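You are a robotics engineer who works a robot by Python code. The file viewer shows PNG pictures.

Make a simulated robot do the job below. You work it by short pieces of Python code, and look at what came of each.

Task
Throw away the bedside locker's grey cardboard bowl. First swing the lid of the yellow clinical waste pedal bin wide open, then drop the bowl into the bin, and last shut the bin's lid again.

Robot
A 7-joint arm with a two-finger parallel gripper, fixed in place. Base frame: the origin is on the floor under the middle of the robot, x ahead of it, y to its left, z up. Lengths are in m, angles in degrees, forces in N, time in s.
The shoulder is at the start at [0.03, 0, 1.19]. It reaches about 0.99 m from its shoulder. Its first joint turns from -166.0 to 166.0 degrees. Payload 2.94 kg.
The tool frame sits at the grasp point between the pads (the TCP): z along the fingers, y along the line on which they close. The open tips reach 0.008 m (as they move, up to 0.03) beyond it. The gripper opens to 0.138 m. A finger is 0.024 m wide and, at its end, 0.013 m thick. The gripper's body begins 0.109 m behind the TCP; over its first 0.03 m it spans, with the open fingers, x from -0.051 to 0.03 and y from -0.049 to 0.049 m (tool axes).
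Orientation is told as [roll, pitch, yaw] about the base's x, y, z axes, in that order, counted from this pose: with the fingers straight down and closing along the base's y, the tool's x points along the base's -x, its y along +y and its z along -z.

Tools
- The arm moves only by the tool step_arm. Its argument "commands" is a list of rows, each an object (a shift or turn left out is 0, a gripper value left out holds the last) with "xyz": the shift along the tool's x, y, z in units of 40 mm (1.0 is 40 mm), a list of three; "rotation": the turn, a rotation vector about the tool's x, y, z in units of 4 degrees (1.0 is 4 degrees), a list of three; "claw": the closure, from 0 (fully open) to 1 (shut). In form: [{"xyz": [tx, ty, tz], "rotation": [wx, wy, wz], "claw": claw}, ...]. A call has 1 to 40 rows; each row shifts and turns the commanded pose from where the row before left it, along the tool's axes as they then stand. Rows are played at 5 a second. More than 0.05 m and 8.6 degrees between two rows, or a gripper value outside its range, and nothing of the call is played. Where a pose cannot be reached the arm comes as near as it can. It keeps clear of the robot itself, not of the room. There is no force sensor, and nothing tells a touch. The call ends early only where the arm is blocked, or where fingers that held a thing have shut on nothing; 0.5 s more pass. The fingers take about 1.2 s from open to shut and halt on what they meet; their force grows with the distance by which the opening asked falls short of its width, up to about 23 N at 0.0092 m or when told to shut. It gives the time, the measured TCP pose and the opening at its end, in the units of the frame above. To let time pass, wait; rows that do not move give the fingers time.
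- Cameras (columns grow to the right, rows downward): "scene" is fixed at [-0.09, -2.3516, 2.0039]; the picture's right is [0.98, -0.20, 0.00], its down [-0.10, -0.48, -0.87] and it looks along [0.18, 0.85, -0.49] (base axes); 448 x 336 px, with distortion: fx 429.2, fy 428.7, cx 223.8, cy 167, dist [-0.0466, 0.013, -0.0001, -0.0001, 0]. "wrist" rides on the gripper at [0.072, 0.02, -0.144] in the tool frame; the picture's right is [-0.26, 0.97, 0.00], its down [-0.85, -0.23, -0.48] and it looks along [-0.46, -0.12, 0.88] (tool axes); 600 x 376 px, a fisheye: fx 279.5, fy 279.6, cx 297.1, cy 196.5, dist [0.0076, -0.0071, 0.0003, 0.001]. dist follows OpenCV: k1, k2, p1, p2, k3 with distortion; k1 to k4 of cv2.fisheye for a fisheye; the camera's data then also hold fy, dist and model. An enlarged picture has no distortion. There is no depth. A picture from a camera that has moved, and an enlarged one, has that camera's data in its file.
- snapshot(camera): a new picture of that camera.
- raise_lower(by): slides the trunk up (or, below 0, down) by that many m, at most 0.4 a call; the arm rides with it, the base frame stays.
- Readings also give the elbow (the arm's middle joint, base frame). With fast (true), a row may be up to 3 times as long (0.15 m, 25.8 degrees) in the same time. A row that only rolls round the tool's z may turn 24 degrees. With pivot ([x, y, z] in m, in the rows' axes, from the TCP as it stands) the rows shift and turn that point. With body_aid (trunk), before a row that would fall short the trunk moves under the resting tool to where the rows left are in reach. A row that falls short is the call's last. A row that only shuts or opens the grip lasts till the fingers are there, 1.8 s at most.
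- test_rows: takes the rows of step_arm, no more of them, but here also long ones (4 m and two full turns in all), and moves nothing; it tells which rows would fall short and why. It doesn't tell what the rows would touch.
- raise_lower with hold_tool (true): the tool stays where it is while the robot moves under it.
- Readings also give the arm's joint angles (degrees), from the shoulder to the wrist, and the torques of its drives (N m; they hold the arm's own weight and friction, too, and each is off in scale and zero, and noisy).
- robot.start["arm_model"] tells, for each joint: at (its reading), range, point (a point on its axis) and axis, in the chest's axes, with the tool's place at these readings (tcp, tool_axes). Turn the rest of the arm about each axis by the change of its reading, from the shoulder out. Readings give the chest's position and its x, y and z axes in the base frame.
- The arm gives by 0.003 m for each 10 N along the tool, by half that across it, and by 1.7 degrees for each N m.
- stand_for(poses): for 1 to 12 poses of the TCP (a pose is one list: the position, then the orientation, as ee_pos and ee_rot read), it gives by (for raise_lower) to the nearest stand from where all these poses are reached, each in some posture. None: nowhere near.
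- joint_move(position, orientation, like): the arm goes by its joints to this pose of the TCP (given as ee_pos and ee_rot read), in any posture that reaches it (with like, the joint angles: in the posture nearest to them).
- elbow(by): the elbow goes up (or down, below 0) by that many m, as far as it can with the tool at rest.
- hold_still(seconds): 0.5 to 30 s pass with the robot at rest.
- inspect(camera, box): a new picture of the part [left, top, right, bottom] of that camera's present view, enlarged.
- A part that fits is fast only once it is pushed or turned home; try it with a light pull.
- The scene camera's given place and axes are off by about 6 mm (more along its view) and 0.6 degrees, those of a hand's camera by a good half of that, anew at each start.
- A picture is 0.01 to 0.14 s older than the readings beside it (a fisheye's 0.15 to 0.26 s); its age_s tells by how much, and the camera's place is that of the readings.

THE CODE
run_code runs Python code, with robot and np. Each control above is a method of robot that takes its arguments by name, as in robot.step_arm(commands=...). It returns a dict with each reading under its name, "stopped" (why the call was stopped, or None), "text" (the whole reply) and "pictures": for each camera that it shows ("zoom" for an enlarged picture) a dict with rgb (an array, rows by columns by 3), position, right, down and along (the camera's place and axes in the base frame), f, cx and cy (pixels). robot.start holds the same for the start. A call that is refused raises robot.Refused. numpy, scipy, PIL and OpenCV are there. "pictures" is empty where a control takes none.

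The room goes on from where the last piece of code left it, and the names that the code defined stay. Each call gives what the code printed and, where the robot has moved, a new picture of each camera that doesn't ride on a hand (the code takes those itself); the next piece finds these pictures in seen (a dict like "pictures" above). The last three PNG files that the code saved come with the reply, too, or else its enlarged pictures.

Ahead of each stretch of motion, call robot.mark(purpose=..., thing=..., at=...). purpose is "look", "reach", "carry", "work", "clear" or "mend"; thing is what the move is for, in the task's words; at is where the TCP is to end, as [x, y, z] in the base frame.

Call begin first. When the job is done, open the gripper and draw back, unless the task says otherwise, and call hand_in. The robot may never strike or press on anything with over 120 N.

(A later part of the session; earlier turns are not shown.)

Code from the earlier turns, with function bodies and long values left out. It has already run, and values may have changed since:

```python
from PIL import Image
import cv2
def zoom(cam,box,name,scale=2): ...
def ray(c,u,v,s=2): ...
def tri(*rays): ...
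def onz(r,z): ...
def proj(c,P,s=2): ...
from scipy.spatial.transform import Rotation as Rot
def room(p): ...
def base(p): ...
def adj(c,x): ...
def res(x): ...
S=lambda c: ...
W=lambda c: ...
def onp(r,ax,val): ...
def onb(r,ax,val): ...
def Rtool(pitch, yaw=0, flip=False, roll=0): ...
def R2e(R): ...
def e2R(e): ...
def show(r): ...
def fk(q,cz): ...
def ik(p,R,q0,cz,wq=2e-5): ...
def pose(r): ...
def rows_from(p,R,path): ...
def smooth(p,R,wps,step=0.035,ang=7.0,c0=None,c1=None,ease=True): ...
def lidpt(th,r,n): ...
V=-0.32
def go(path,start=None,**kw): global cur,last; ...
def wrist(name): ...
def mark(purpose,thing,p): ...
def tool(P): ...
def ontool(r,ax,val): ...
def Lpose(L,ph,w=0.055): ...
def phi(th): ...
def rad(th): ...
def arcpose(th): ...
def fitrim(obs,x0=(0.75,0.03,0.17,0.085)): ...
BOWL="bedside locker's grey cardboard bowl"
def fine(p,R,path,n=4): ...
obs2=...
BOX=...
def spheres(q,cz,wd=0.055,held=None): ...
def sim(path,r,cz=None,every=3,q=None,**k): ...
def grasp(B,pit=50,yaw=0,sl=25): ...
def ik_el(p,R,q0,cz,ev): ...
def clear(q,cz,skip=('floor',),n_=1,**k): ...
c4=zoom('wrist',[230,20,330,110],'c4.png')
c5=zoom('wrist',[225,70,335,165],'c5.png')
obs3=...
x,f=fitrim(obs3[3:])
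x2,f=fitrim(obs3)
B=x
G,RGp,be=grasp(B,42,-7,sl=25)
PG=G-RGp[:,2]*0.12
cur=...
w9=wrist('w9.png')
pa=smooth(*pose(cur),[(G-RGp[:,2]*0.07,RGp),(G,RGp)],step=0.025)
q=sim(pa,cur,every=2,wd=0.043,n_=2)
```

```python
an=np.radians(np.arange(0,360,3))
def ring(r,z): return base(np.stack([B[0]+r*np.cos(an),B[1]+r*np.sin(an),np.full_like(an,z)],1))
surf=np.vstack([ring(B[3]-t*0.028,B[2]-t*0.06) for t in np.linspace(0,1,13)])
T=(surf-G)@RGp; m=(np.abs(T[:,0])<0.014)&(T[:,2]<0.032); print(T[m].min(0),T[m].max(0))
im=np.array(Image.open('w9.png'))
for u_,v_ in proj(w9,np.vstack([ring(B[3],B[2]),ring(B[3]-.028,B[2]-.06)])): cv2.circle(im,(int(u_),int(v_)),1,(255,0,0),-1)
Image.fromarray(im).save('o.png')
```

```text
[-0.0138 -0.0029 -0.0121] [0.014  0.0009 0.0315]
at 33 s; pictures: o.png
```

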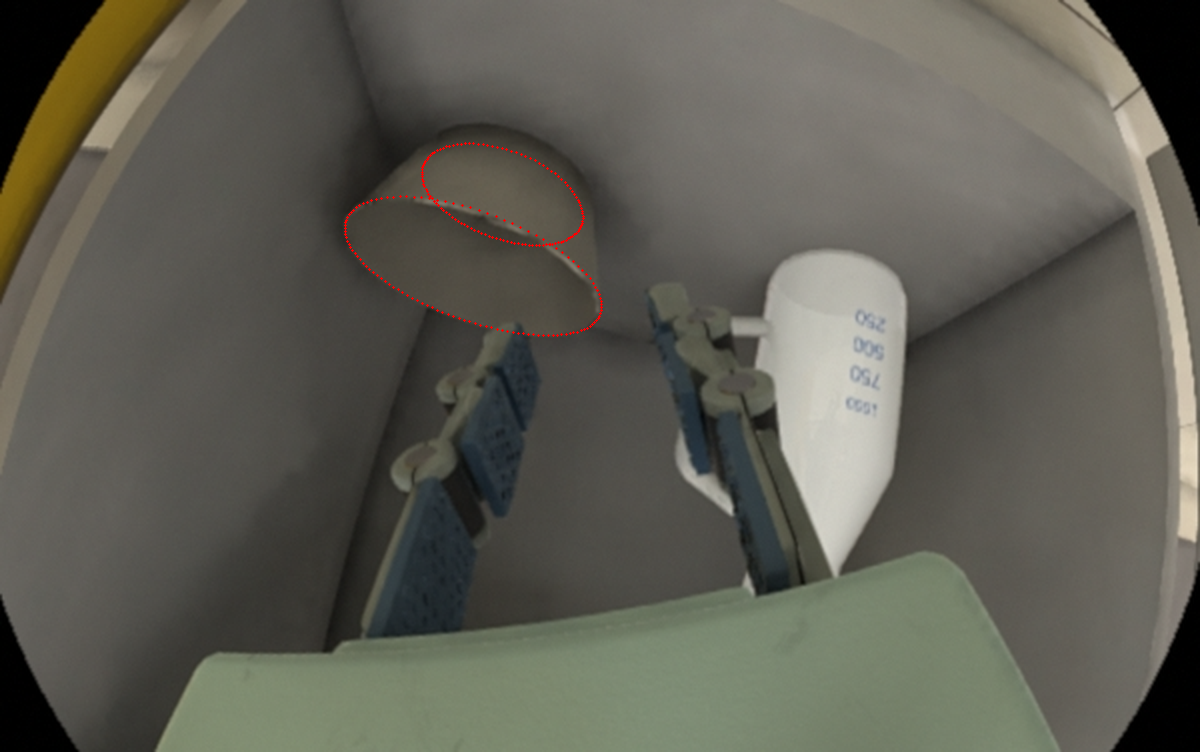

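```python
G,RGp,be=grasp(B,42,-7,sl=22); G=G-RGp[:,1]*0.001
pa=smooth(*pose(cur),[(G-RGp[:,2]*0.07,RGp),(G,RGp)],step=0.025)
mark('reach',BOWL,G); go(pa)
w10=wrist('w10.png')
if not cur['stopped'] and np.linalg.norm(np.array(cur['ee_pos'])-G)<0.005:
    cur=robot.step_arm(commands=[{'claw':1.0}]); show(cur)
    w11=wrist('w11.png')
print(clear(np.array(cur['joint angles']),cur['chest position'][2],n_=3))
```

```text
stopped None t 34.6 room [0.714  0.1084 0.1655] rot [-28.8, -40.2, 78.8] w 0.0427
 q [-53.0, 109.5, 18.5, 46.0, -145.1, 31.8, 111.8] 
 tau [0.97, -23.04, 1.67, -5.6, -0.61, 1.01, -0.02] 
 elbow(room) [0.3446 0.0345 0.6404] chest [0.0002, 0.0006, 0.7923] [-0.012, 0.442]
 err [-0.0003 -0.0003 -0.0039] [ 0.332   0.2797 -0.0128]
stopped None t 35.5 room [0.714  0.1085 0.1656] rot [-28.7, -40.2, 78.7] w 0.0034
 q [-53.0, 109.5, 18.6, 46.0, -145.1, 31.8, 111.8] 
 tau [0.74, -22.56, 1.41, -5.79, -0.59, 0.91, 0.02] 
 elbow(room) [0.3446 0.0345 0.6404] chest [0.0002, 0.0006, 0.7923] [-0.012, 0.442]
[(0.022, 'finger', 'bottle'), (0.041, 'fore', 'drawer'), (0.081, 'fore', 'handle')]
at 36 s; pictures: scene, w10.png, w11.png
```

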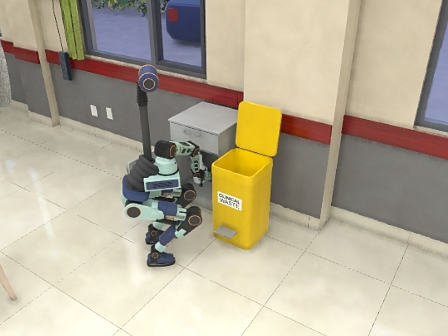

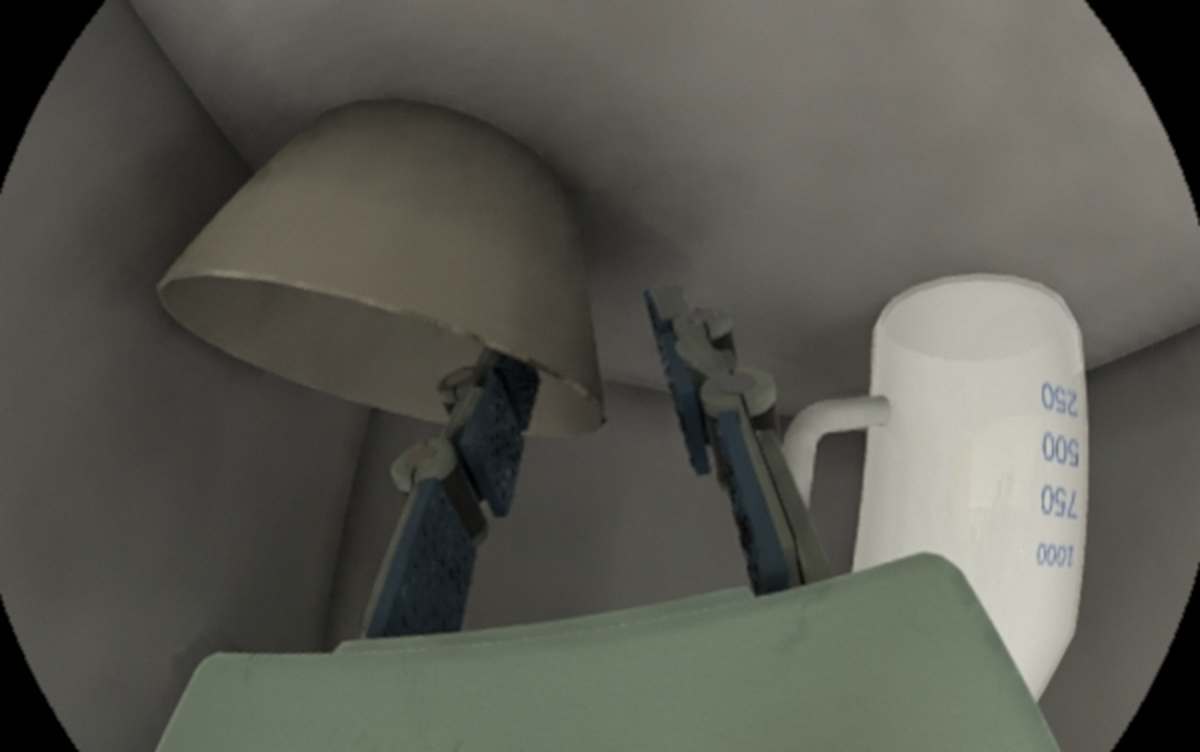

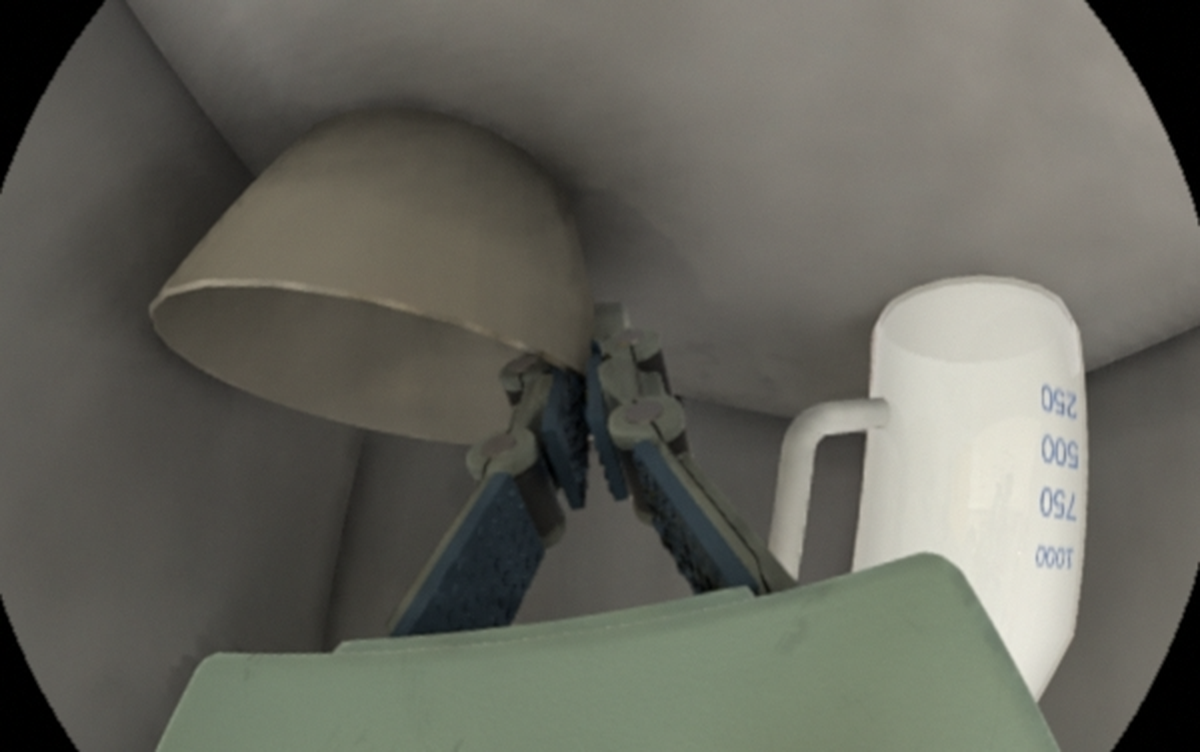

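```python
p,R=pose(cur); Rg=R.copy()
an=np.radians(np.arange(0,360,20))
held=(np.vstack([ring(B[3]+.003,B[2]+.003),ring(0.058,0.102)])-p)@R
hc=(base([B[0],B[1],0.14])-p)@R
def Rv(dp,dy): return Rot.from_euler('z',dy,degrees=True).as_matrix()@Rot.from_rotvec(base([0,1,0])*np.radians(dp)).as_matrix()@Rg
for end,dp,dy in [([0.41,0.09,0.33],12,-15),([0.41,0.07,0.36],18,-20),([0.41,0.10,0.38],8,-15)]:
    wps=[(base([0.69,0.117,0.197]),Rg),(base([0.56,0.12,0.265]),Rv(dp*0.15,dy*0.2)),(base(end),Rv(dp,dy))]
    pa=smooth(p,R,wps,step=0.03)
    print(end,dp,dy,len(pa),robot.test_rows(commands=rows_from(p,R,pa))['text'])
    q=sim(pa,cur,every=3,wd=0.004,n_=2,held=held)
    print([clear(q,cz,wd=0.004,held=held)[0] for cz in (0.9,1.0,1.1,1.19)])
```

```text
[0.41, 0.09, 0.33] 12 -15 13 would fall short: row 12, 13 (row 12: the arm would meet the robot's body; short by 0.01 m and 1.0 degrees; no clear posture reaches the last pose from here; it does with the tool turned by [-7.0, -11.0, -8.0] degrees about the base axes; with body_aid the robot looks for a place from which the rows are in reach)
0 [ -52.  106.   19.   53. -147.   35.  114.] e0.000 tcp [0.706 0.112 0.177] el [0.35 0.03 0.66] wr [0.51 0.14 0.36] [(-0.002, 'bowl', 'rwall'), (0.036, 'fore', 'drawer')]
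3 [ -50.   93.   21.   80. -149.   49.  121.] e0.000 tcp [0.64  0.123 0.233] el [0.38 0.02 0.74] wr [0.44 0.15 0.42] [(0.009, 'bowl', 'rwall'), (0.043, 'finger', 'bottle')]
6 [ -49.   87.   23.  100. -149.   61.  127.] e0.000 tcp [0.556 0.12  0.267] el [0.38 0.02 0.78] wr [0.36 0.15 0.46] [(0.003, 'bowl', 'rwall'), (0.071, 'fore', 'handle')]
9 [ -48.   81.   27.  115. -141.   67.  131.] e0.000 tcp [0.475 0.105 0.3  ] el [0.38 0.01 0.82] wr [0.31 0.16 0.51] [(0.007, 'bowl', 'rwall'), (0.093, 'bowl', 'bin')]
12 [ -46.   77.   31.  126. -135.   70.  135.] e0.000 tcp [0.41 0.09 0.33] el [0.38 0.   0.84] wr [0.26 0.15 0.55] [(0.057, 'bowl', 'rwall'), (0.077, 'bowl', 'bin')]
[(0.057, 'bowl', 'rwall'), (0.015, 'bowl', 'drawer'), (0.013, 'bowl', 'handle'), (0.015, 'bowl', 'drawer')]
[0.41, 0.07, 0.36] 18 -20 14 every row is in reach
0 [ -52.  106.   19.   52. -147.   35.  114.] e0.000 tcp [0.706 0.112 0.177] el [0.35 0.03 0.66] wr [0.51 0.13 0.36] [(-0.002, 'bowl', 'rwall'), (0.036, 'fore', 'drawer')]
3 [ -50.   94.   21.   79. -148.   48.  120.] e0.000 tcp [0.642 0.124 0.23 ] el [0.38 0.03 0.74] wr [0.45 0.15 0.42] [(0.009, 'bowl', 'rwall'), (0.041, 'finger', 'bottle')]
6 [ -49.   87.   23.   98. -148.   59.  126.] e0.000 tcp [0.561 0.12  0.264] el [0.38 0.02 0.78] wr [0.37 0.16 0.46] [(0.004, 'bowl', 'rwall'), (0.069, 'fore', 'handle')]
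9 [ -46.   79.   27.  113. -138.   62.  129.] e0.000 tcp [0.487 0.102 0.305] el [0.38 0.   0.83] wr [0.33 0.16 0.52] [(0.001, 'bowl', 'rwall'), (0.089, 'bowl', 'bin')]
12 [ -42.   70.   32.  127. -128.   62.  131.] e0.000 tcp [0.421 0.075 0.352] el [ 0.37 -0.02  0.89] wr [0.3  0.14 0.58] [(0.045, 'bowl', 'rwall'), (0.062, 'bowl', 'bin')]
13 [ -41.   69.   33.  129. -126.   61.  131.] e0.000 tcp [0.41 0.07 0.36] el [ 0.37 -0.03  0.9 ] wr [0.29 0.14 0.6 ] [(0.057, 'bowl', 'bin'), (0.057, 'bowl', 'rwall')]
[(0.057, 'bowl', 'bin'), (0.024, 'bowl', 'drawer'), (0.024, 'bowl', 'drawer'), (0.026, 'bowl', 'drawer')]
[0.41, 0.1, 0.38] 8 -15 14 would fall short: row 13, 14 (row 13: the arm would meet the robot's body; short by 0.013 m and 1.0 degrees; another posture of the arm reaches the last pose; with body_aid the robot looks for a place from which the rows are in reach)
0 [ -52.  106.   19.   52. -147.   35.  114.] e0.000 tcp [0.706 0.112 0.177] el [0.35 0.03 0.66] wr [0.51 0.14 0.36] [(-0.002, 'bowl', 'rwall'), (0.036, 'fore', 'drawer')]
3 [ -50.   94.   21.   79. -150.   49.  121.] e0.000 tcp [0.641 0.123 0.23 ] el [0.38 0.02 0.74] wr [0.44 0.15 0.41] [(0.008, 'bowl', 'rwall'), (0.043, 'finger', 'bottle')]
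6 [ -49.   87.   23.   99. -150.   61.  127.] e0.000 tcp [0.559 0.12  0.266] el [0.38 0.02 0.78] wr [0.36 0.15 0.45] [(0.004, 'bowl', 'rwall'), (0.071, 'fore', 'handle')]
9 [ -48.   81.   27.  115. -142.   69.  132.] e0.000 tcp [0.485 0.112 0.313] el [0.38 0.02 0.82] wr [0.3  0.16 0.51] [(0.012, 'bowl', 'rwall'), (0.1, 'bowl', 'bin')]
12 [ -47.   73.   33.  129. -133.   75.  136.] e0.000 tcp [0.421 0.102 0.37 ] el [0.37 0.01 0.87] wr [0.26 0.17 0.58] [(0.049, 'bowl', 'rwall'), (0.089, 'bowl', 'bin')]
13 [ -47.   72.   34.  131. -131.   76.  136.] e0.000 tcp [0.41 0.1  0.38] el [0.37 0.01 0.88] wr [0.25 0.17 0.59] [(0.059, 'bowl', 'rwall'), (0.087, 'bowl', 'bin')]
[(0.031, 'bowl', 'drawer'), (0.014, 'bowl', 'drawer'), (0.014, 'bowl', 'drawer'), (0.052, 'bowl', 'drawer')]
at 36 s; pictures: scene
```

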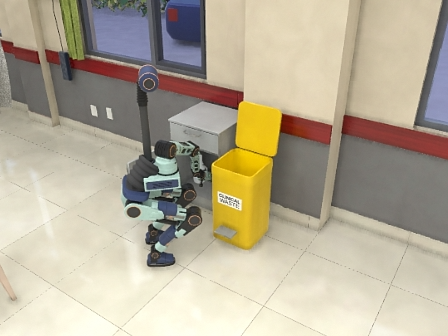

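```python
for end,dp,dy in [([0.405,0.07,0.38],18,-28),([0.395,0.07,0.38],20,-24)]:
    wps=[(base([0.688,0.119,0.197]),Rg),(base([0.53,0.135,0.28]),Rv(dp*0.3,dy*0.3)),(base(end),Rv(dp,dy))]
    pa=smooth(p,R,wps,step=0.03)
    print(end,dp,dy,len(pa),robot.test_rows(commands=rows_from(p,R,pa))['text'])
    q=sim(pa,cur,every=2,wd=0.004,n_=2,held=held)
    print([clear(q,cz,wd=0.004,held=held)[0] for cz in (0.9,0.95,1.0,1.05,1.1,1.15)])
    p2=base(end)+[0,0,0.36]; Rd=Rv(18,-65); Pd=base([0.44,-0.32,0.61])-Rd@hc
    pb=smooth(p2,Rv(dp,dy),[(base([0.46,-0.12,0.78]),Rv(18,-50)),(Pd+[0,0,0.09],Rd),(Pd,Rd)])
    print('carry'); qd=sim(fine(p2,Rv(dp,dy),pb,2),cur,q=q,cz=1.152,every=4,wd=0.004,n_=2,held=held)
```

```text
[0.405, 0.07, 0.38] 18 -28 15 every row is in reach
0 [ -52.  106.   19.   52. -147.   35.  114.] e0.000 tcp [0.706 0.112 0.177] el [0.35 0.03 0.66] wr [0.51 0.14 0.36] [(-0.002, 'bowl', 'rwall'), (0.037, 'fore', 'drawer')]
2 [ -51.   97.   20.   70. -147.   44.  118.] e0.000 tcp [0.667 0.125 0.214] el [0.37 0.03 0.71] wr [0.47 0.15 0.4 ] [(0.011, 'bowl', 'rwall'), (0.033, 'finger', 'bottle')]
4 [ -52.   91.   22.   84. -144.   51.  120.] e0.000 tcp [0.618 0.135 0.241] el [0.38 0.03 0.75] wr [0.43 0.17 0.43] [(0.019, 'bowl', 'rwall'), (0.039, 'bowl', 'bottle')]
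6 [ -52.   87.   24.   95. -141.   58.  124.] e0.000 tcp [0.565 0.138 0.264] el [0.38 0.04 0.78] wr [0.38 0.18 0.46] [(0.02, 'bowl', 'rwall'), (0.063, 'bowl', 'bottle')]
8 [ -51.   83.   27.  105. -137.   63.  127.] e0.000 tcp [0.515 0.132 0.288] el [0.38 0.03 0.81] wr [0.34 0.19 0.49] [(0.017, 'bowl', 'rwall'), (0.083, 'fore', 'handle')]
10 [ -48.   78.   30.  114. -130.   64.  130.] e0.000 tcp [0.471 0.114 0.319] el [0.38 0.02 0.84] wr [0.32 0.18 0.54] [(0.024, 'bowl', 'rwall'), (0.092, 'hand', 'drawer')]
12 [ -44.   72.   34.  123. -123.   64.  132.] e0.000 tcp [0.433 0.09  0.353] el [ 0.37 -0.01  0.88] wr [0.31 0.17 0.58] [(0.046, 'bowl', 'rwall'), (0.077, 'bowl', 'bin')]
14 [ -40.   67.   37.  128. -118.   63.  132.] e0.000 tcp [0.405 0.07  0.38 ] el [ 0.36 -0.03  0.91] wr [0.3  0.15 0.62] [(0.057, 'bowl', 'bin'), (0.073, 'bowl', 'rwall')]
[(0.057, 'bowl', 'bin'), (0.041, 'bowl', 'drawer'), (0.041, 'bowl', 'drawer'), (0.041, 'bowl', 'drawer'), (0.041, 'bowl', 'drawer'), (0.041, 'bowl', 'drawer')]
carry
0 [ -39.   66.   36.  129. -117.   63.  132.] e0.000 tcp [0.407 0.063 0.742] el [ 0.36 -0.03  1.27] wr [0.3  0.15 0.98] [(0.04, 'bowl', 'drawer'), (0.07, 'bowl', 'rwall')]
4 [ -33.   62.   35.  129. -115.   60.  131.] e0.000 tcp [0.423 0.009 0.758] el [ 0.35 -0.07  1.3 ] wr [0.33 0.11 0.99] [(0.036, 'bowl', 'drawer'), (0.061, 'bowl', 'rwall')]
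8 [ -25.   58.   34.  128. -113.   55.  127.] e0.000 tcp [ 0.442 -0.055  0.773] el [ 0.33 -0.11  1.32] wr [0.36 0.05 1.01] [(0.052, 'bowl', 'drawer'), (0.073, 'bowl', 'rwall')]
12 [ -18.   56.   31.  123. -109.   50.  121.] e0.000 tcp [ 0.462 -0.128  0.78 ] el [ 0.31 -0.15  1.33] wr [ 0.39 -0.01  1.02] [(0.067, 'finger', 'drawer'), (0.083, 'bowl', 'bin')]
16 [ -13.   57.   27.  116. -106.   46.  115.] e0.000 tcp [ 0.483 -0.205  0.773] el [ 0.3  -0.18  1.32] wr [ 0.43 -0.08  1.01] [(0.077, 'bowl', 'bin'), (0.078, 'bowl', 'lid')]
20 [ -10.   63.   25.  106. -103.   44.  111.] e0.000 tcp [ 0.498 -0.261  0.743] el [ 0.31 -0.2   1.29] wr [ 0.46 -0.13  0.98] [(0.046, 'bowl', 'bin'), (0.065, 'hand', 'lid')]
24 [ -11.   72.   22.   98. -107.   44.  113.] e0.000 tcp [ 0.501 -0.273  0.682] el [ 0.32 -0.21  1.23] wr [ 0.47 -0.14  0.92] [(-0.002, 'bowl', 'bin'), (0.06, 'hand', 'lid')]
27 [ -13.   78.   21.   94. -110.   44.  116.] e0.000 tcp [ 0.5   -0.269  0.644] el [ 0.33 -0.2   1.2 ] wr [ 0.46 -0.14  0.88] [(-0.002, 'bowl', 'bin'), (0.061, 'hand', 'lid')]
[0.395, 0.07, 0.38] 20 -24 15 every row is in reach
0 [ -52.  106.   19.   52. -147.   35.  114.] e0.000 tcp [0.706 0.112 0.177] el [0.35 0.03 0.66] wr [0.5  0.14 0.36] [(-0.002, 'bowl', 'rwall'), (0.037, 'fore', 'drawer')]
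2 [ -51.   97.   20.   71. -147.   44.  118.] e0.000 tcp [0.666 0.126 0.215] el [0.37 0.03 0.72] wr [0.47 0.15 0.4 ] [(0.011, 'bowl', 'rwall'), (0.033, 'finger', 'bottle')]
4 [ -51.   91.   22.   84. -144.   51.  120.] e0.000 tcp [0.616 0.135 0.243] el [0.38 0.03 0.76] wr [0.43 0.17 0.43] [(0.019, 'bowl', 'rwall'), (0.039, 'bowl', 'bottle')]
6 [ -51.   86.   24.   96. -142.   57.  123.] e0.000 tcp [0.562 0.138 0.266] el [0.38 0.03 0.78] wr [0.38 0.18 0.46] [(0.02, 'bowl', 'rwall'), (0.064, 'bowl', 'bottle')]
8 [ -50.   82.   27.  107. -137.   62.  127.] e0.000 tcp [0.511 0.131 0.29 ] el [0.38 0.03 0.81] wr [0.34 0.18 0.5 ] [(0.017, 'bowl', 'rwall'), (0.084, 'fore', 'handle')]
10 [ -48.   77.   30.  116. -131.   63.  129.] e0.000 tcp [0.466 0.114 0.32 ] el [0.38 0.01 0.85] wr [0.32 0.17 0.54] [(0.024, 'bowl', 'rwall'), (0.094, 'hand', 'drawer')]
12 [ -43.   70.   33.  125. -125.   62.  130.] e0.000 tcp [0.425 0.09  0.354] el [ 0.37 -0.01  0.89] wr [0.3  0.16 0.59] [(0.05, 'bowl', 'rwall'), (0.077, 'bowl', 'bin')]
14 [ -40.   65.   36.  131. -120.   60.  131.] e0.000 tcp [0.395 0.07  0.38 ] el [ 0.36 -0.03  0.92] wr [0.29 0.14 0.62] [(0.057, 'bowl', 'bin'), (0.08, 'bowl', 'rwall')]
[(0.057, 'bowl', 'bin'), (0.045, 'bowl', 'drawer'), (0.045, 'bowl', 'drawer'), (0.045, 'bowl', 'drawer'), (0.045, 'bowl', 'drawer'), (0.045, 'bowl', 'drawer')]
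carry
0 [ -39.   65.   35.  131. -120.   60.  131.] e0.000 tcp [0.398 0.063 0.742] el [ 0.36 -0.04  1.28] wr [0.29 0.14 0.98] [(0.044, 'bowl', 'drawer'), (0.076, 'bowl', 'rwall')]
4 [ -33.   61.   34.  131. -117.   57.  130.] e0.000 tcp [0.416 0.015 0.757] el [ 0.35 -0.07  1.3 ] wr [0.32 0.1  1.  ] [(0.038, 'bowl', 'drawer'), (0.064, 'bowl', 'rwall')]
8 [ -27.   58.   33.  129. -114.   54.  127.] e0.000 tcp [ 0.436 -0.044  0.771] el [ 0.33 -0.1   1.32] wr [0.35 0.06 1.01] [(0.047, 'bowl', 'drawer'), (0.069, 'bowl', 'rwall')]
12 [ -21.   56.   30.  125. -110.   50.  123.] e0.000 tcp [ 0.457 -0.11   0.779] el [ 0.32 -0.13  1.33] wr [0.39 0.01 1.01] [(0.061, 'finger', 'drawer'), (0.082, 'bowl', 'bin')]
16 [ -15.   56.   27.  118. -107.   46.  117.] e0.000 tcp [ 0.477 -0.183  0.777] el [ 0.3  -0.16  1.33] wr [ 0.42 -0.06  1.01] [(0.081, 'bowl', 'bin'), (0.082, 'bowl', 'lid')]
20 [ -12.   60.   24.  109. -103.   43.  112.] e0.000 tcp [ 0.494 -0.245  0.758] el [ 0.3  -0.19  1.31] wr [ 0.45 -0.12  0.99] [(0.061, 'bowl', 'bin'), (0.072, 'bowl', 'lid')]
24 [ -12.   68.   22.  101. -104.   43.  112.] e0.000 tcp [ 0.501 -0.273  0.712] el [ 0.32 -0.2   1.26] wr [ 0.47 -0.14  0.95] [(0.015, 'bowl', 'bin'), (0.06, 'hand', 'lid')]
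28 [ -13.   76.   20.   95. -109.   43.  116.] e0.000 tcp [ 0.5   -0.27   0.653] el [ 0.33 -0.2   1.21] wr [ 0.46 -0.14  0.89] [(-0.002, 'bowl', 'bin'), (0.061, 'hand', 'lid')]
29 [ -14.   77.   20.   94. -109.   43.  116.] e0.000 tcp [ 0.5   -0.269  0.644] el [ 0.33 -0.2   1.2 ] wr [ 0.46 -0.14  0.88] [(-0.002, 'bowl', 'bin'), (0.061, 'hand', 'lid')]
at 36 s; pictures: scene
```

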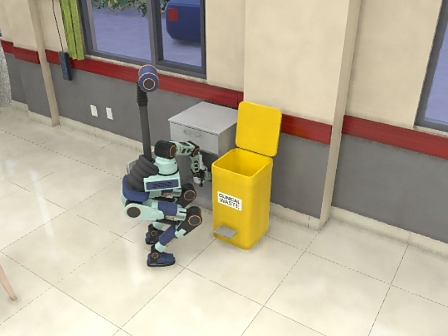

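```python
mark('carry',BOWL,Pd); go(pa)
w12=wrist('w12.png'); c7=zoom('scene',[130,95,300,235],'c7.png')
print([clear(np.array(cur['joint angles']),cz,wd=0.004,held=held)[0] for cz in (0.9,0.95,1.0,1.05,1.1,1.15)])
```

```text
stopped None t 39.0 room [0.3946 0.0708 0.381 ] rot [-17.1, -23.2, 48.3] w 0.0027
 q [-39.6, 65.7, 36.3, 130.7, -119.6, 61.4, 130.8] 
 tau [0.17, -15.6, 4.14, 0.11, -0.2, 0.76, -0.07] 
 elbow(room) [ 0.3603 -0.032   0.9144] chest [0.0003, 0.0004, 0.7914] [-0.012, 0.442]
 err [-0.0004  0.0008  0.001 ] [ 0.0442 -0.3948 -0.2041]
[(0.059, 'bowl', 'bin'), (0.045, 'bowl', 'drawer'), (0.045, 'bowl', 'drawer'), (0.045, 'bowl', 'drawer'), (0.044, 'bowl', 'handle'), (0.045, 'bowl', 'drawer')]
at 39 s; pictures: scene, w12.png, c7.png
```

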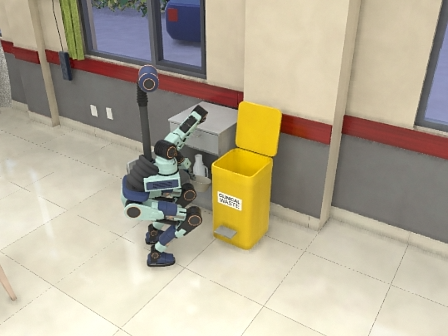

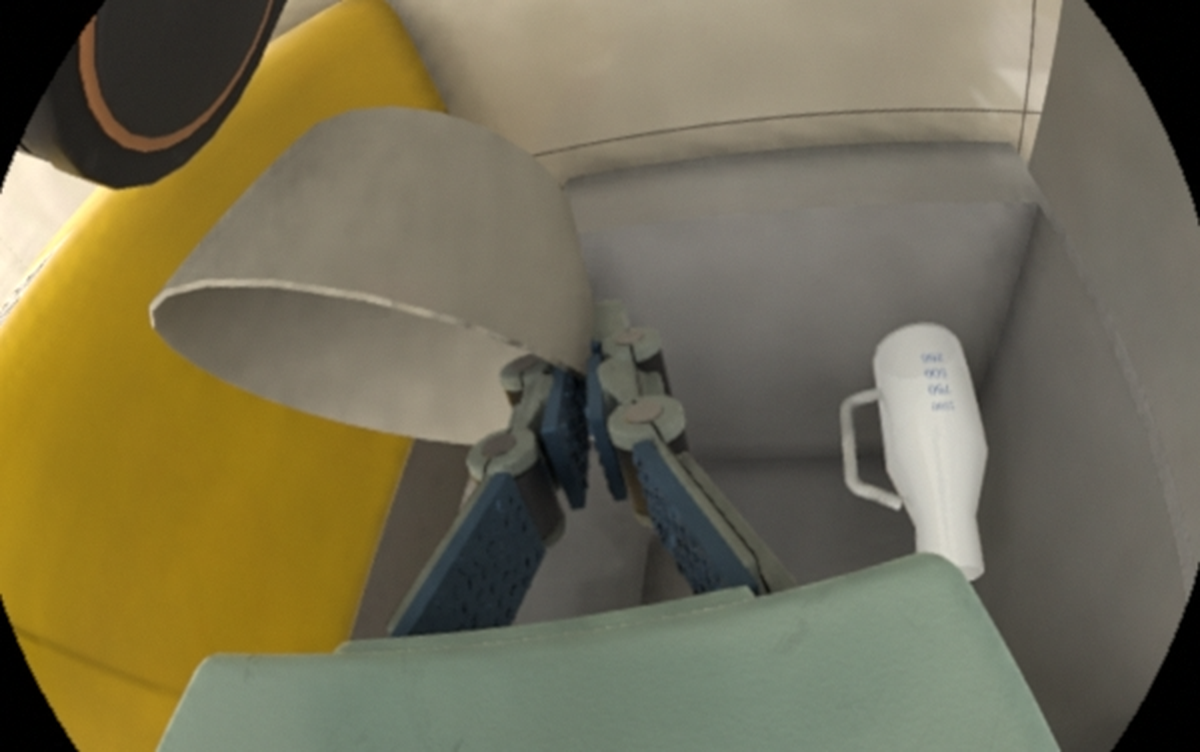

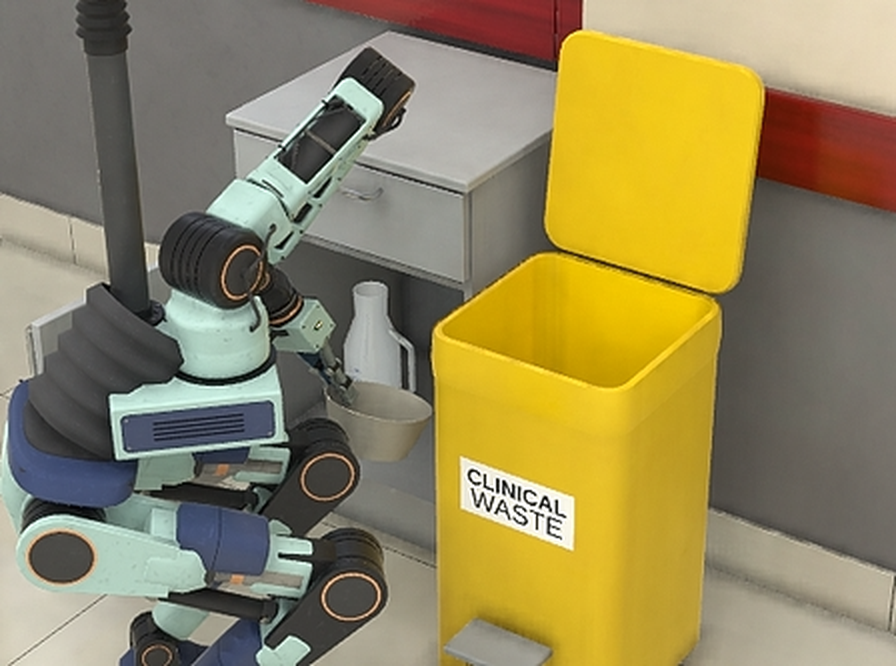

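```python
mark('carry',BOWL,Pd)
cur=robot.raise_lower(by=0.36); show(cur)
p,R=pose(cur)
BOX.pop('bin'); BOX.update({'binF':([0.287,-0.483,0],[0.302,-0.157,0.607]),'binB':([0.588,-0.483,0],[0.605,-0.157,0.607]),'binL':([0.287,-0.173,0],[0.605,-0.157,0.607]),'binR':([0.287,-0.483,0],[0.605,-0.467,0.607])})
for dp,dy in ((28,-55),(35,-45)):
    Rd=Rv(dp,dy); Pd=base([0.442,-0.32,0.565])-Rd@hc
    pb=smooth(p,R,[(base([0.45,-0.13,0.785]),Rv((dp+20)/2,(dy-24)/2)),(Pd+[0,0,0.11],Rd),(Pd,Rd)])
    print('carry',robot.test_rows(commands=rows_from(p,R,pb))['text']); qd=sim(fine(p,R,pb,2),cur,every=4,wd=0.004,n_=2,held=held)
    Rl=Rtool(66,roll=90)
    pc=smooth(Pd,Rd,[(base([0.48,-0.29,0.78]),Rtool(75,yaw=-40,roll=15)),(base([0.56,-0.32,0.985]),Rtool(68,yaw=-10,roll=70)),(base([0.65,V,0.99]),Rl)])
    print('to lid'); ql=sim(fine(Pd,Rd,pc,3),cur,q=qd,every=6,n_=2)
w13=wrist('w13.png')
```

```text
stopped None t 43.8 room [0.3946 0.0732 0.7399] rot [-17.0, -23.2, 48.4] w 0.0027
 q [-40.0, 65.8, 36.1, 130.6, -119.7, 61.3, 131.0] 
 tau [0.93, -15.18, 3.87, 0.15, -0.19, 0.74, -0.11] 
 elbow(room) [ 0.3623 -0.0291  1.2739] chest [0.0001, -0.0008, 1.1513] [-0.372, 0.082]
carry every row is in reach
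0 [ -39.   65.   36.  131. -120.   61.  131.] e0.000 tcp [0.397 0.065 0.743] el [ 0.36 -0.04  1.28] wr [0.29 0.14 0.98] [(0.045, 'bowl', 'drawer'), (0.077, 'bowl', 'rwall')]
4 [ -31.   59.   35.  133. -119.   55.  127.] e0.000 tcp [0.41  0.011 0.764] el [ 0.34 -0.08  1.31] wr [0.31 0.09 1.01] [(0.04, 'bowl', 'drawer'), (0.067, 'bowl', 'rwall')]
8 [ -22.   54.   33.  132. -117.   47.  121.] e0.000 tcp [ 0.428 -0.054  0.781] el [ 0.31 -0.12  1.34] wr [0.34 0.03 1.03] [(0.055, 'bowl', 'drawer'), (0.076, 'bowl', 'rwall')]
12 [ -16.   51.   29.  128. -113.   40.  112.] e0.000 tcp [ 0.448 -0.122  0.785] el [ 0.29 -0.15  1.35] wr [ 0.38 -0.04  1.03] [(0.076, 'finger', 'drawer'), (0.087, 'bowl', 'binL')]
16 [ -11.   54.   25.  118. -105.   34.  102.] e0.000 tcp [ 0.471 -0.193  0.77 ] el [ 0.29 -0.18  1.34] wr [ 0.42 -0.1   1.02] [(0.08, 'bowl', 'lid'), (0.094, 'bowl', 'binL')]
20 [ -9.  61.  22. 106. -97.  32.  92.] e0.000 tcp [ 0.49  -0.249  0.733] el [ 0.29 -0.21  1.3 ] wr [ 0.45 -0.16  0.99] [(0.068, 'bowl', 'lid'), (0.095, 'bowl', 'binF')]
24 [ -9.  70.  20.  97. -97.  31.  92.] e0.000 tcp [ 0.498 -0.271  0.674] el [ 0.31 -0.22  1.24] wr [ 0.46 -0.18  0.93] [(0.053, 'bowl', 'binR'), (0.06, 'bowl', 'binB')]
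28 [ -11.   79.   18.   91. -103.   30.   97.] e0.000 tcp [ 0.496 -0.266  0.611] el [ 0.32 -0.22  1.19] wr [ 0.46 -0.18  0.87] [(0.05, 'bowl', 'binB'), (0.05, 'bowl', 'binR')]
29 [ -11.   80.   18.   90. -104.   30.   98.] e0.000 tcp [ 0.496 -0.264  0.602] el [ 0.33 -0.21  1.18] wr [ 0.46 -0.18  0.86] [(0.051, 'bowl', 'binB'), (0.051, 'bowl', 'binR')]
to lid
0 [ -10.   80.   18.   90. -104.   30.   98.] e0.000 tcp [ 0.495 -0.265  0.607] el [ 0.32 -0.22  1.18] wr [ 0.46 -0.18  0.86] [(0.043, 'finger', 'binL'), (0.058, 'finger', 'binB')]
6 [  -5.   72.   21.   98. -101.   28.  101.] e0.000 tcp [ 0.488 -0.272  0.658] el [ 0.3  -0.24  1.23] wr [ 0.45 -0.2   0.92] [(0.066, 'finger', 'binB'), (0.069, 'finger', 'binL')]
12 [  1.  63.  24. 104. -92.  25.  99.] e0.000 tcp [ 0.481 -0.282  0.722] el [ 0.26 -0.25  1.29] wr [ 0.44 -0.22  0.98] [(0.078, 'finger', 'lid'), (0.109, 'finger', 'binB')]
18 [ 10.  54.  31. 108. -79.  25.  92.] e0.000 tcp [ 0.481 -0.292  0.792] el [ 0.22 -0.26  1.34] wr [ 0.42 -0.25  1.06] [(0.075, 'finger', 'lid'), (0.171, 'finger', 'binB')]
24 [ 19.  48.  42. 109. -65.  29.  83.] e0.000 tcp [ 0.489 -0.303  0.867] el [ 0.17 -0.27  1.37] wr [ 0.42 -0.27  1.13] [(0.064, 'finger', 'lid'), (0.218, 'finger', 'wall')]
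30 [ 26.  45.  51. 105. -54.  35.  79.] e0.000 tcp [ 0.51  -0.313  0.934] el [ 0.14 -0.27  1.39] wr [ 0.43 -0.29  1.19] [(0.041, 'finger', 'lid'), (0.195, 'finger', 'wall')]
36 [ 26.  46.  54.  97. -48.  39.  80.] e0.000 tcp [ 0.55  -0.319  0.979] el [ 0.14 -0.27  1.39] wr [ 0.45 -0.3   1.23] [(0.016, 'finger', 'lid'), (0.154, 'finger', 'wall')]
42 [ 19.  52.  54.  85. -45.  43.  83.] e0.000 tcp [ 0.609 -0.321  0.992] el [ 0.17 -0.27  1.36] wr [ 0.5  -0.31  1.24] [(0.01, 'finger', 'lid'), (0.093, 'finger', 'wall')]
47 [ 14.  56.  53.  75. -43.  46.  85.] e0.000 tcp [ 0.65 -0.32  0.99] el [ 0.2  -0.27  1.33] wr [ 0.54 -0.32  1.24] [(-0.002, 'finger', 'lid'), (0.052, 'finger', 'wall')]
carry every row is in reach
0 [ -39.   65.   36.  131. -120.   60.  131.] e0.000 tcp [0.397 0.066 0.743] el [ 0.36 -0.04  1.28] wr [0.29 0.14 0.98] [(0.044, 'bowl', 'drawer'), (0.077, 'bowl', 'handle')]
4 [ -30.   58.   35.  133. -119.   53.  125.] e0.000 tcp [0.411 0.012 0.764] el [ 0.34 -0.08  1.32] wr [0.32 0.09 1.01] [(0.037, 'bowl', 'drawer'), (0.064, 'bowl', 'rwall')]
8 [ -22.   52.   32.  132. -116.   44.  116.] e0.000 tcp [ 0.428 -0.052  0.781] el [ 0.31 -0.12  1.35] wr [0.35 0.02 1.03] [(0.05, 'bowl', 'drawer'), (0.072, 'bowl', 'rwall')]
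12 [ -15.   50.   28.  127. -110.   35.  104.] e0.000 tcp [ 0.447 -0.119  0.785] el [ 0.29 -0.15  1.36] wr [ 0.38 -0.05  1.04] [(0.075, 'finger', 'drawer'), (0.083, 'bowl', 'binL')]
16 [-10.  52.  23. 118. -98.  28.  87.] e0.000 tcp [ 0.467 -0.189  0.77 ] el [ 0.28 -0.18  1.35] wr [ 0.42 -0.12  1.03] [(0.076, 'bowl', 'lid'), (0.09, 'bowl', 'binL')]
20 [ -5.  60.  23. 105. -85.  28.  70.] e0.000 tcp [ 0.484 -0.245  0.733] el [ 0.28 -0.22  1.3 ] wr [ 0.45 -0.18  1.  ] [(0.068, 'bowl', 'lid'), (0.093, 'bowl', 'binB')]
24 [ -5.  70.  22.  96. -85.  28.  67.] e0.000 tcp [ 0.49  -0.266  0.675] el [ 0.3  -0.24  1.25] wr [ 0.46 -0.21  0.94] [(0.05, 'bowl', 'binR'), (0.053, 'bowl', 'binB')]
28 [ -8.  78.  19.  90. -90.  25.  73.] e0.000 tcp [ 0.489 -0.261  0.613] el [ 0.31 -0.23  1.19] wr [ 0.46 -0.2   0.88] [(0.051, 'bowl', 'binB'), (0.051, 'bowl', 'binR')]
29 [ -8.  79.  18.  89. -91.  25.  73.] e0.000 tcp [ 0.488 -0.259  0.603] el [ 0.32 -0.23  1.19] wr [ 0.46 -0.2   0.87] [(0.051, 'bowl', 'binB'), (0.052, 'bowl', 'binR')]
to lid
0 [ -8.  79.  18.  90. -91.  25.  74.] e0.000 tcp [ 0.488 -0.26   0.608] el [ 0.31 -0.23  1.19] wr [ 0.46 -0.2   0.87] [(0.04, 'finger', 'binL'), (0.071, 'finger', 'binB')]
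6 [ -4.  71.  20.  97. -90.  23.  83.] e0.000 tcp [ 0.483 -0.269  0.659] el [ 0.29 -0.24  1.24] wr [ 0.45 -0.22  0.92] [(0.062, 'finger', 'binL'), (0.074, 'finger', 'binB')]
12 [  0.  62.  22. 104. -85.  22.  90.] e0.000 tcp [ 0.48  -0.281  0.723] el [ 0.26 -0.25  1.29] wr [ 0.44 -0.23  0.99] [(0.081, 'finger', 'lid'), (0.111, 'finger', 'binB')]
18 [  7.  53.  28. 108. -75.  23.  90.] e0.000 tcp [ 0.481 -0.292  0.793] el [ 0.22 -0.25  1.34] wr [ 0.42 -0.25  1.06] [(0.075, 'finger', 'lid'), (0.171, 'finger', 'binB')]
24 [ 17.  47.  39. 108. -62.  28.  81.] e0.000 tcp [ 0.489 -0.303  0.867] el [ 0.17 -0.26  1.38] wr [ 0.42 -0.27  1.13] [(0.063, 'finger', 'lid'), (0.217, 'finger', 'wall')]
30 [ 24.  44.  48. 105. -51.  33.  77.] e0.000 tcp [ 0.511 -0.313  0.934] el [ 0.14 -0.26  1.39] wr [ 0.43 -0.29  1.19] [(0.04, 'finger', 'lid'), (0.194, 'finger', 'wall')]
36 [ 24.  45.  52.  97. -45.  38.  78.] e0.000 tcp [ 0.55  -0.319  0.979] el [ 0.14 -0.26  1.39] wr [ 0.45 -0.3   1.23] [(0.016, 'finger', 'lid'), (0.154, 'finger', 'wall')]
42 [ 18.  50.  52.  85. -42.  42.  82.] e0.000 tcp [ 0.609 -0.321  0.992] el [ 0.18 -0.27  1.36] wr [ 0.5  -0.31  1.24] [(0.01, 'finger', 'lid'), (0.093, 'finger', 'wall')]
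47 [ 13.  55.  51.  75. -40.  45.  84.] e0.000 tcp [ 0.65 -0.32  0.99] el [ 0.21 -0.27  1.34] wr [ 0.54 -0.32  1.24] [(-0.002, 'finger', 'lid'), (0.052, 'finger', 'wall')]
at 44 s; pictures: scene, w13.png
```

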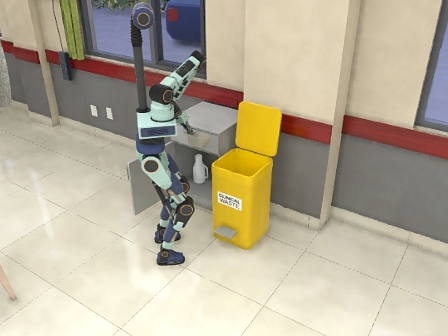

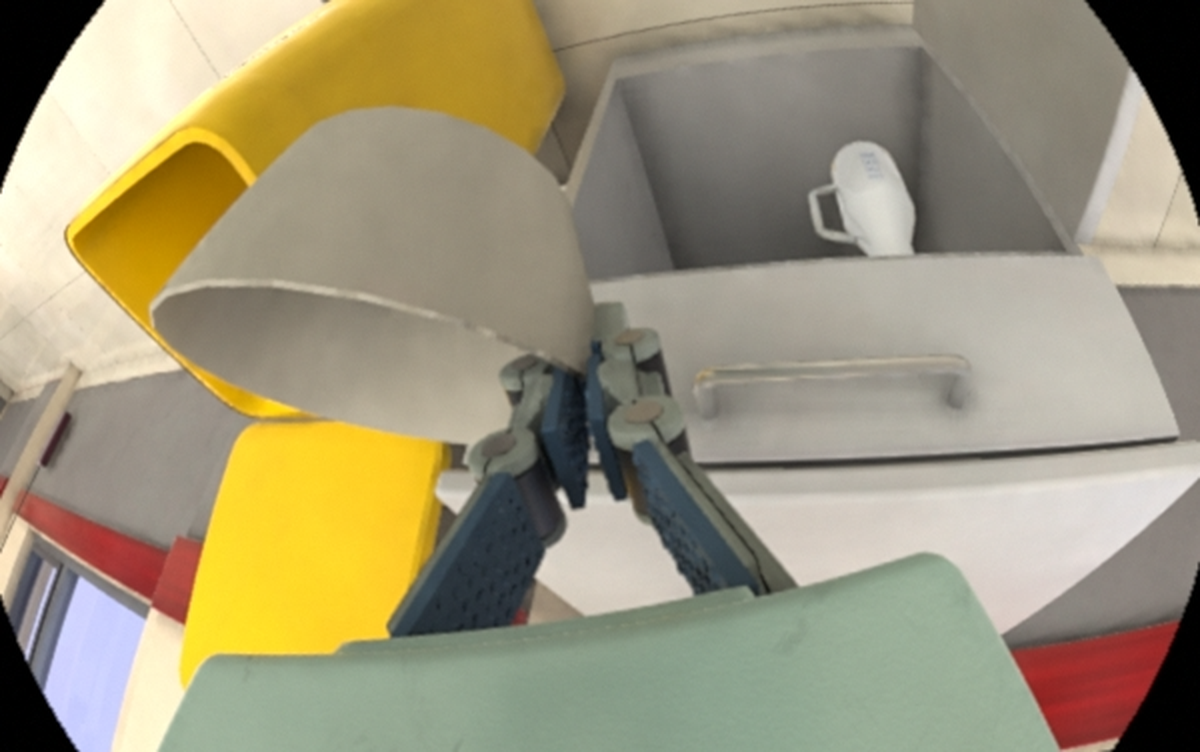

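```python
dp,dy=28,-55
Rd=Rv(dp,dy); Pd=base([0.442,-0.32,0.555])-Rd@hc
pb=smooth(*pose(cur),[(base([0.445,-0.13,0.775]),Rv((dp+20)/2,(dy-24)/2)),(Pd+[0,0,0.115],Rd),(Pd,Rd)])
mark('carry',BOWL,Pd); go(pb)
d1=zoom('scene',[190,85,310,195],'d1.png')
if not cur['stopped'] and np.linalg.norm(np.array(cur['ee_pos'])-Pd)<0.01 and cur['gripper_width']>0.001:
    mark('clear',BOWL,Pd)
    cur=robot.step_arm(commands=[{'claw':0.53}]); show(cur)
w14=wrist('w14.png'); d2=zoom('scene',[190,85,310,195],'d2.png')
```

```text
stopped None t 47.2 room [ 0.4948 -0.2664  0.5937] rot [-13.4, -15.8, 16.2] w 0.0027
 q [-12.6, 81.5, 16.0, 88.2, -103.2, 28.9, 98.9] 
 tau [0.73, -21.7, 1.97, -3.07, -0.26, 0.3, -0.11] 
 elbow(room) [ 0.3311 -0.2065  1.1772] chest [0.0001, -0.0008, 1.1511] [-0.372, 0.082]
 err [-0.0008 -0.002   0.0018] [-0.3612 -0.1479 -0.0351]
stopped None t 48.1 room [ 0.4949 -0.2662  0.5937] rot [-13.3, -15.8, 16.1] w 0.0649
 q [-12.6, 81.5, 16.0, 88.2, -103.2, 28.9, 98.9] 
 tau [0.51, -20.79, 2.0, -2.96, -0.28, 0.35, -0.1] 
 elbow(room) [ 0.3311 -0.2065  1.1772] chest [0.0001, -0.0008, 1.1511] [-0.372, 0.082]
at 48 s; pictures: scene, d1.png, w14.png, d2.png
```

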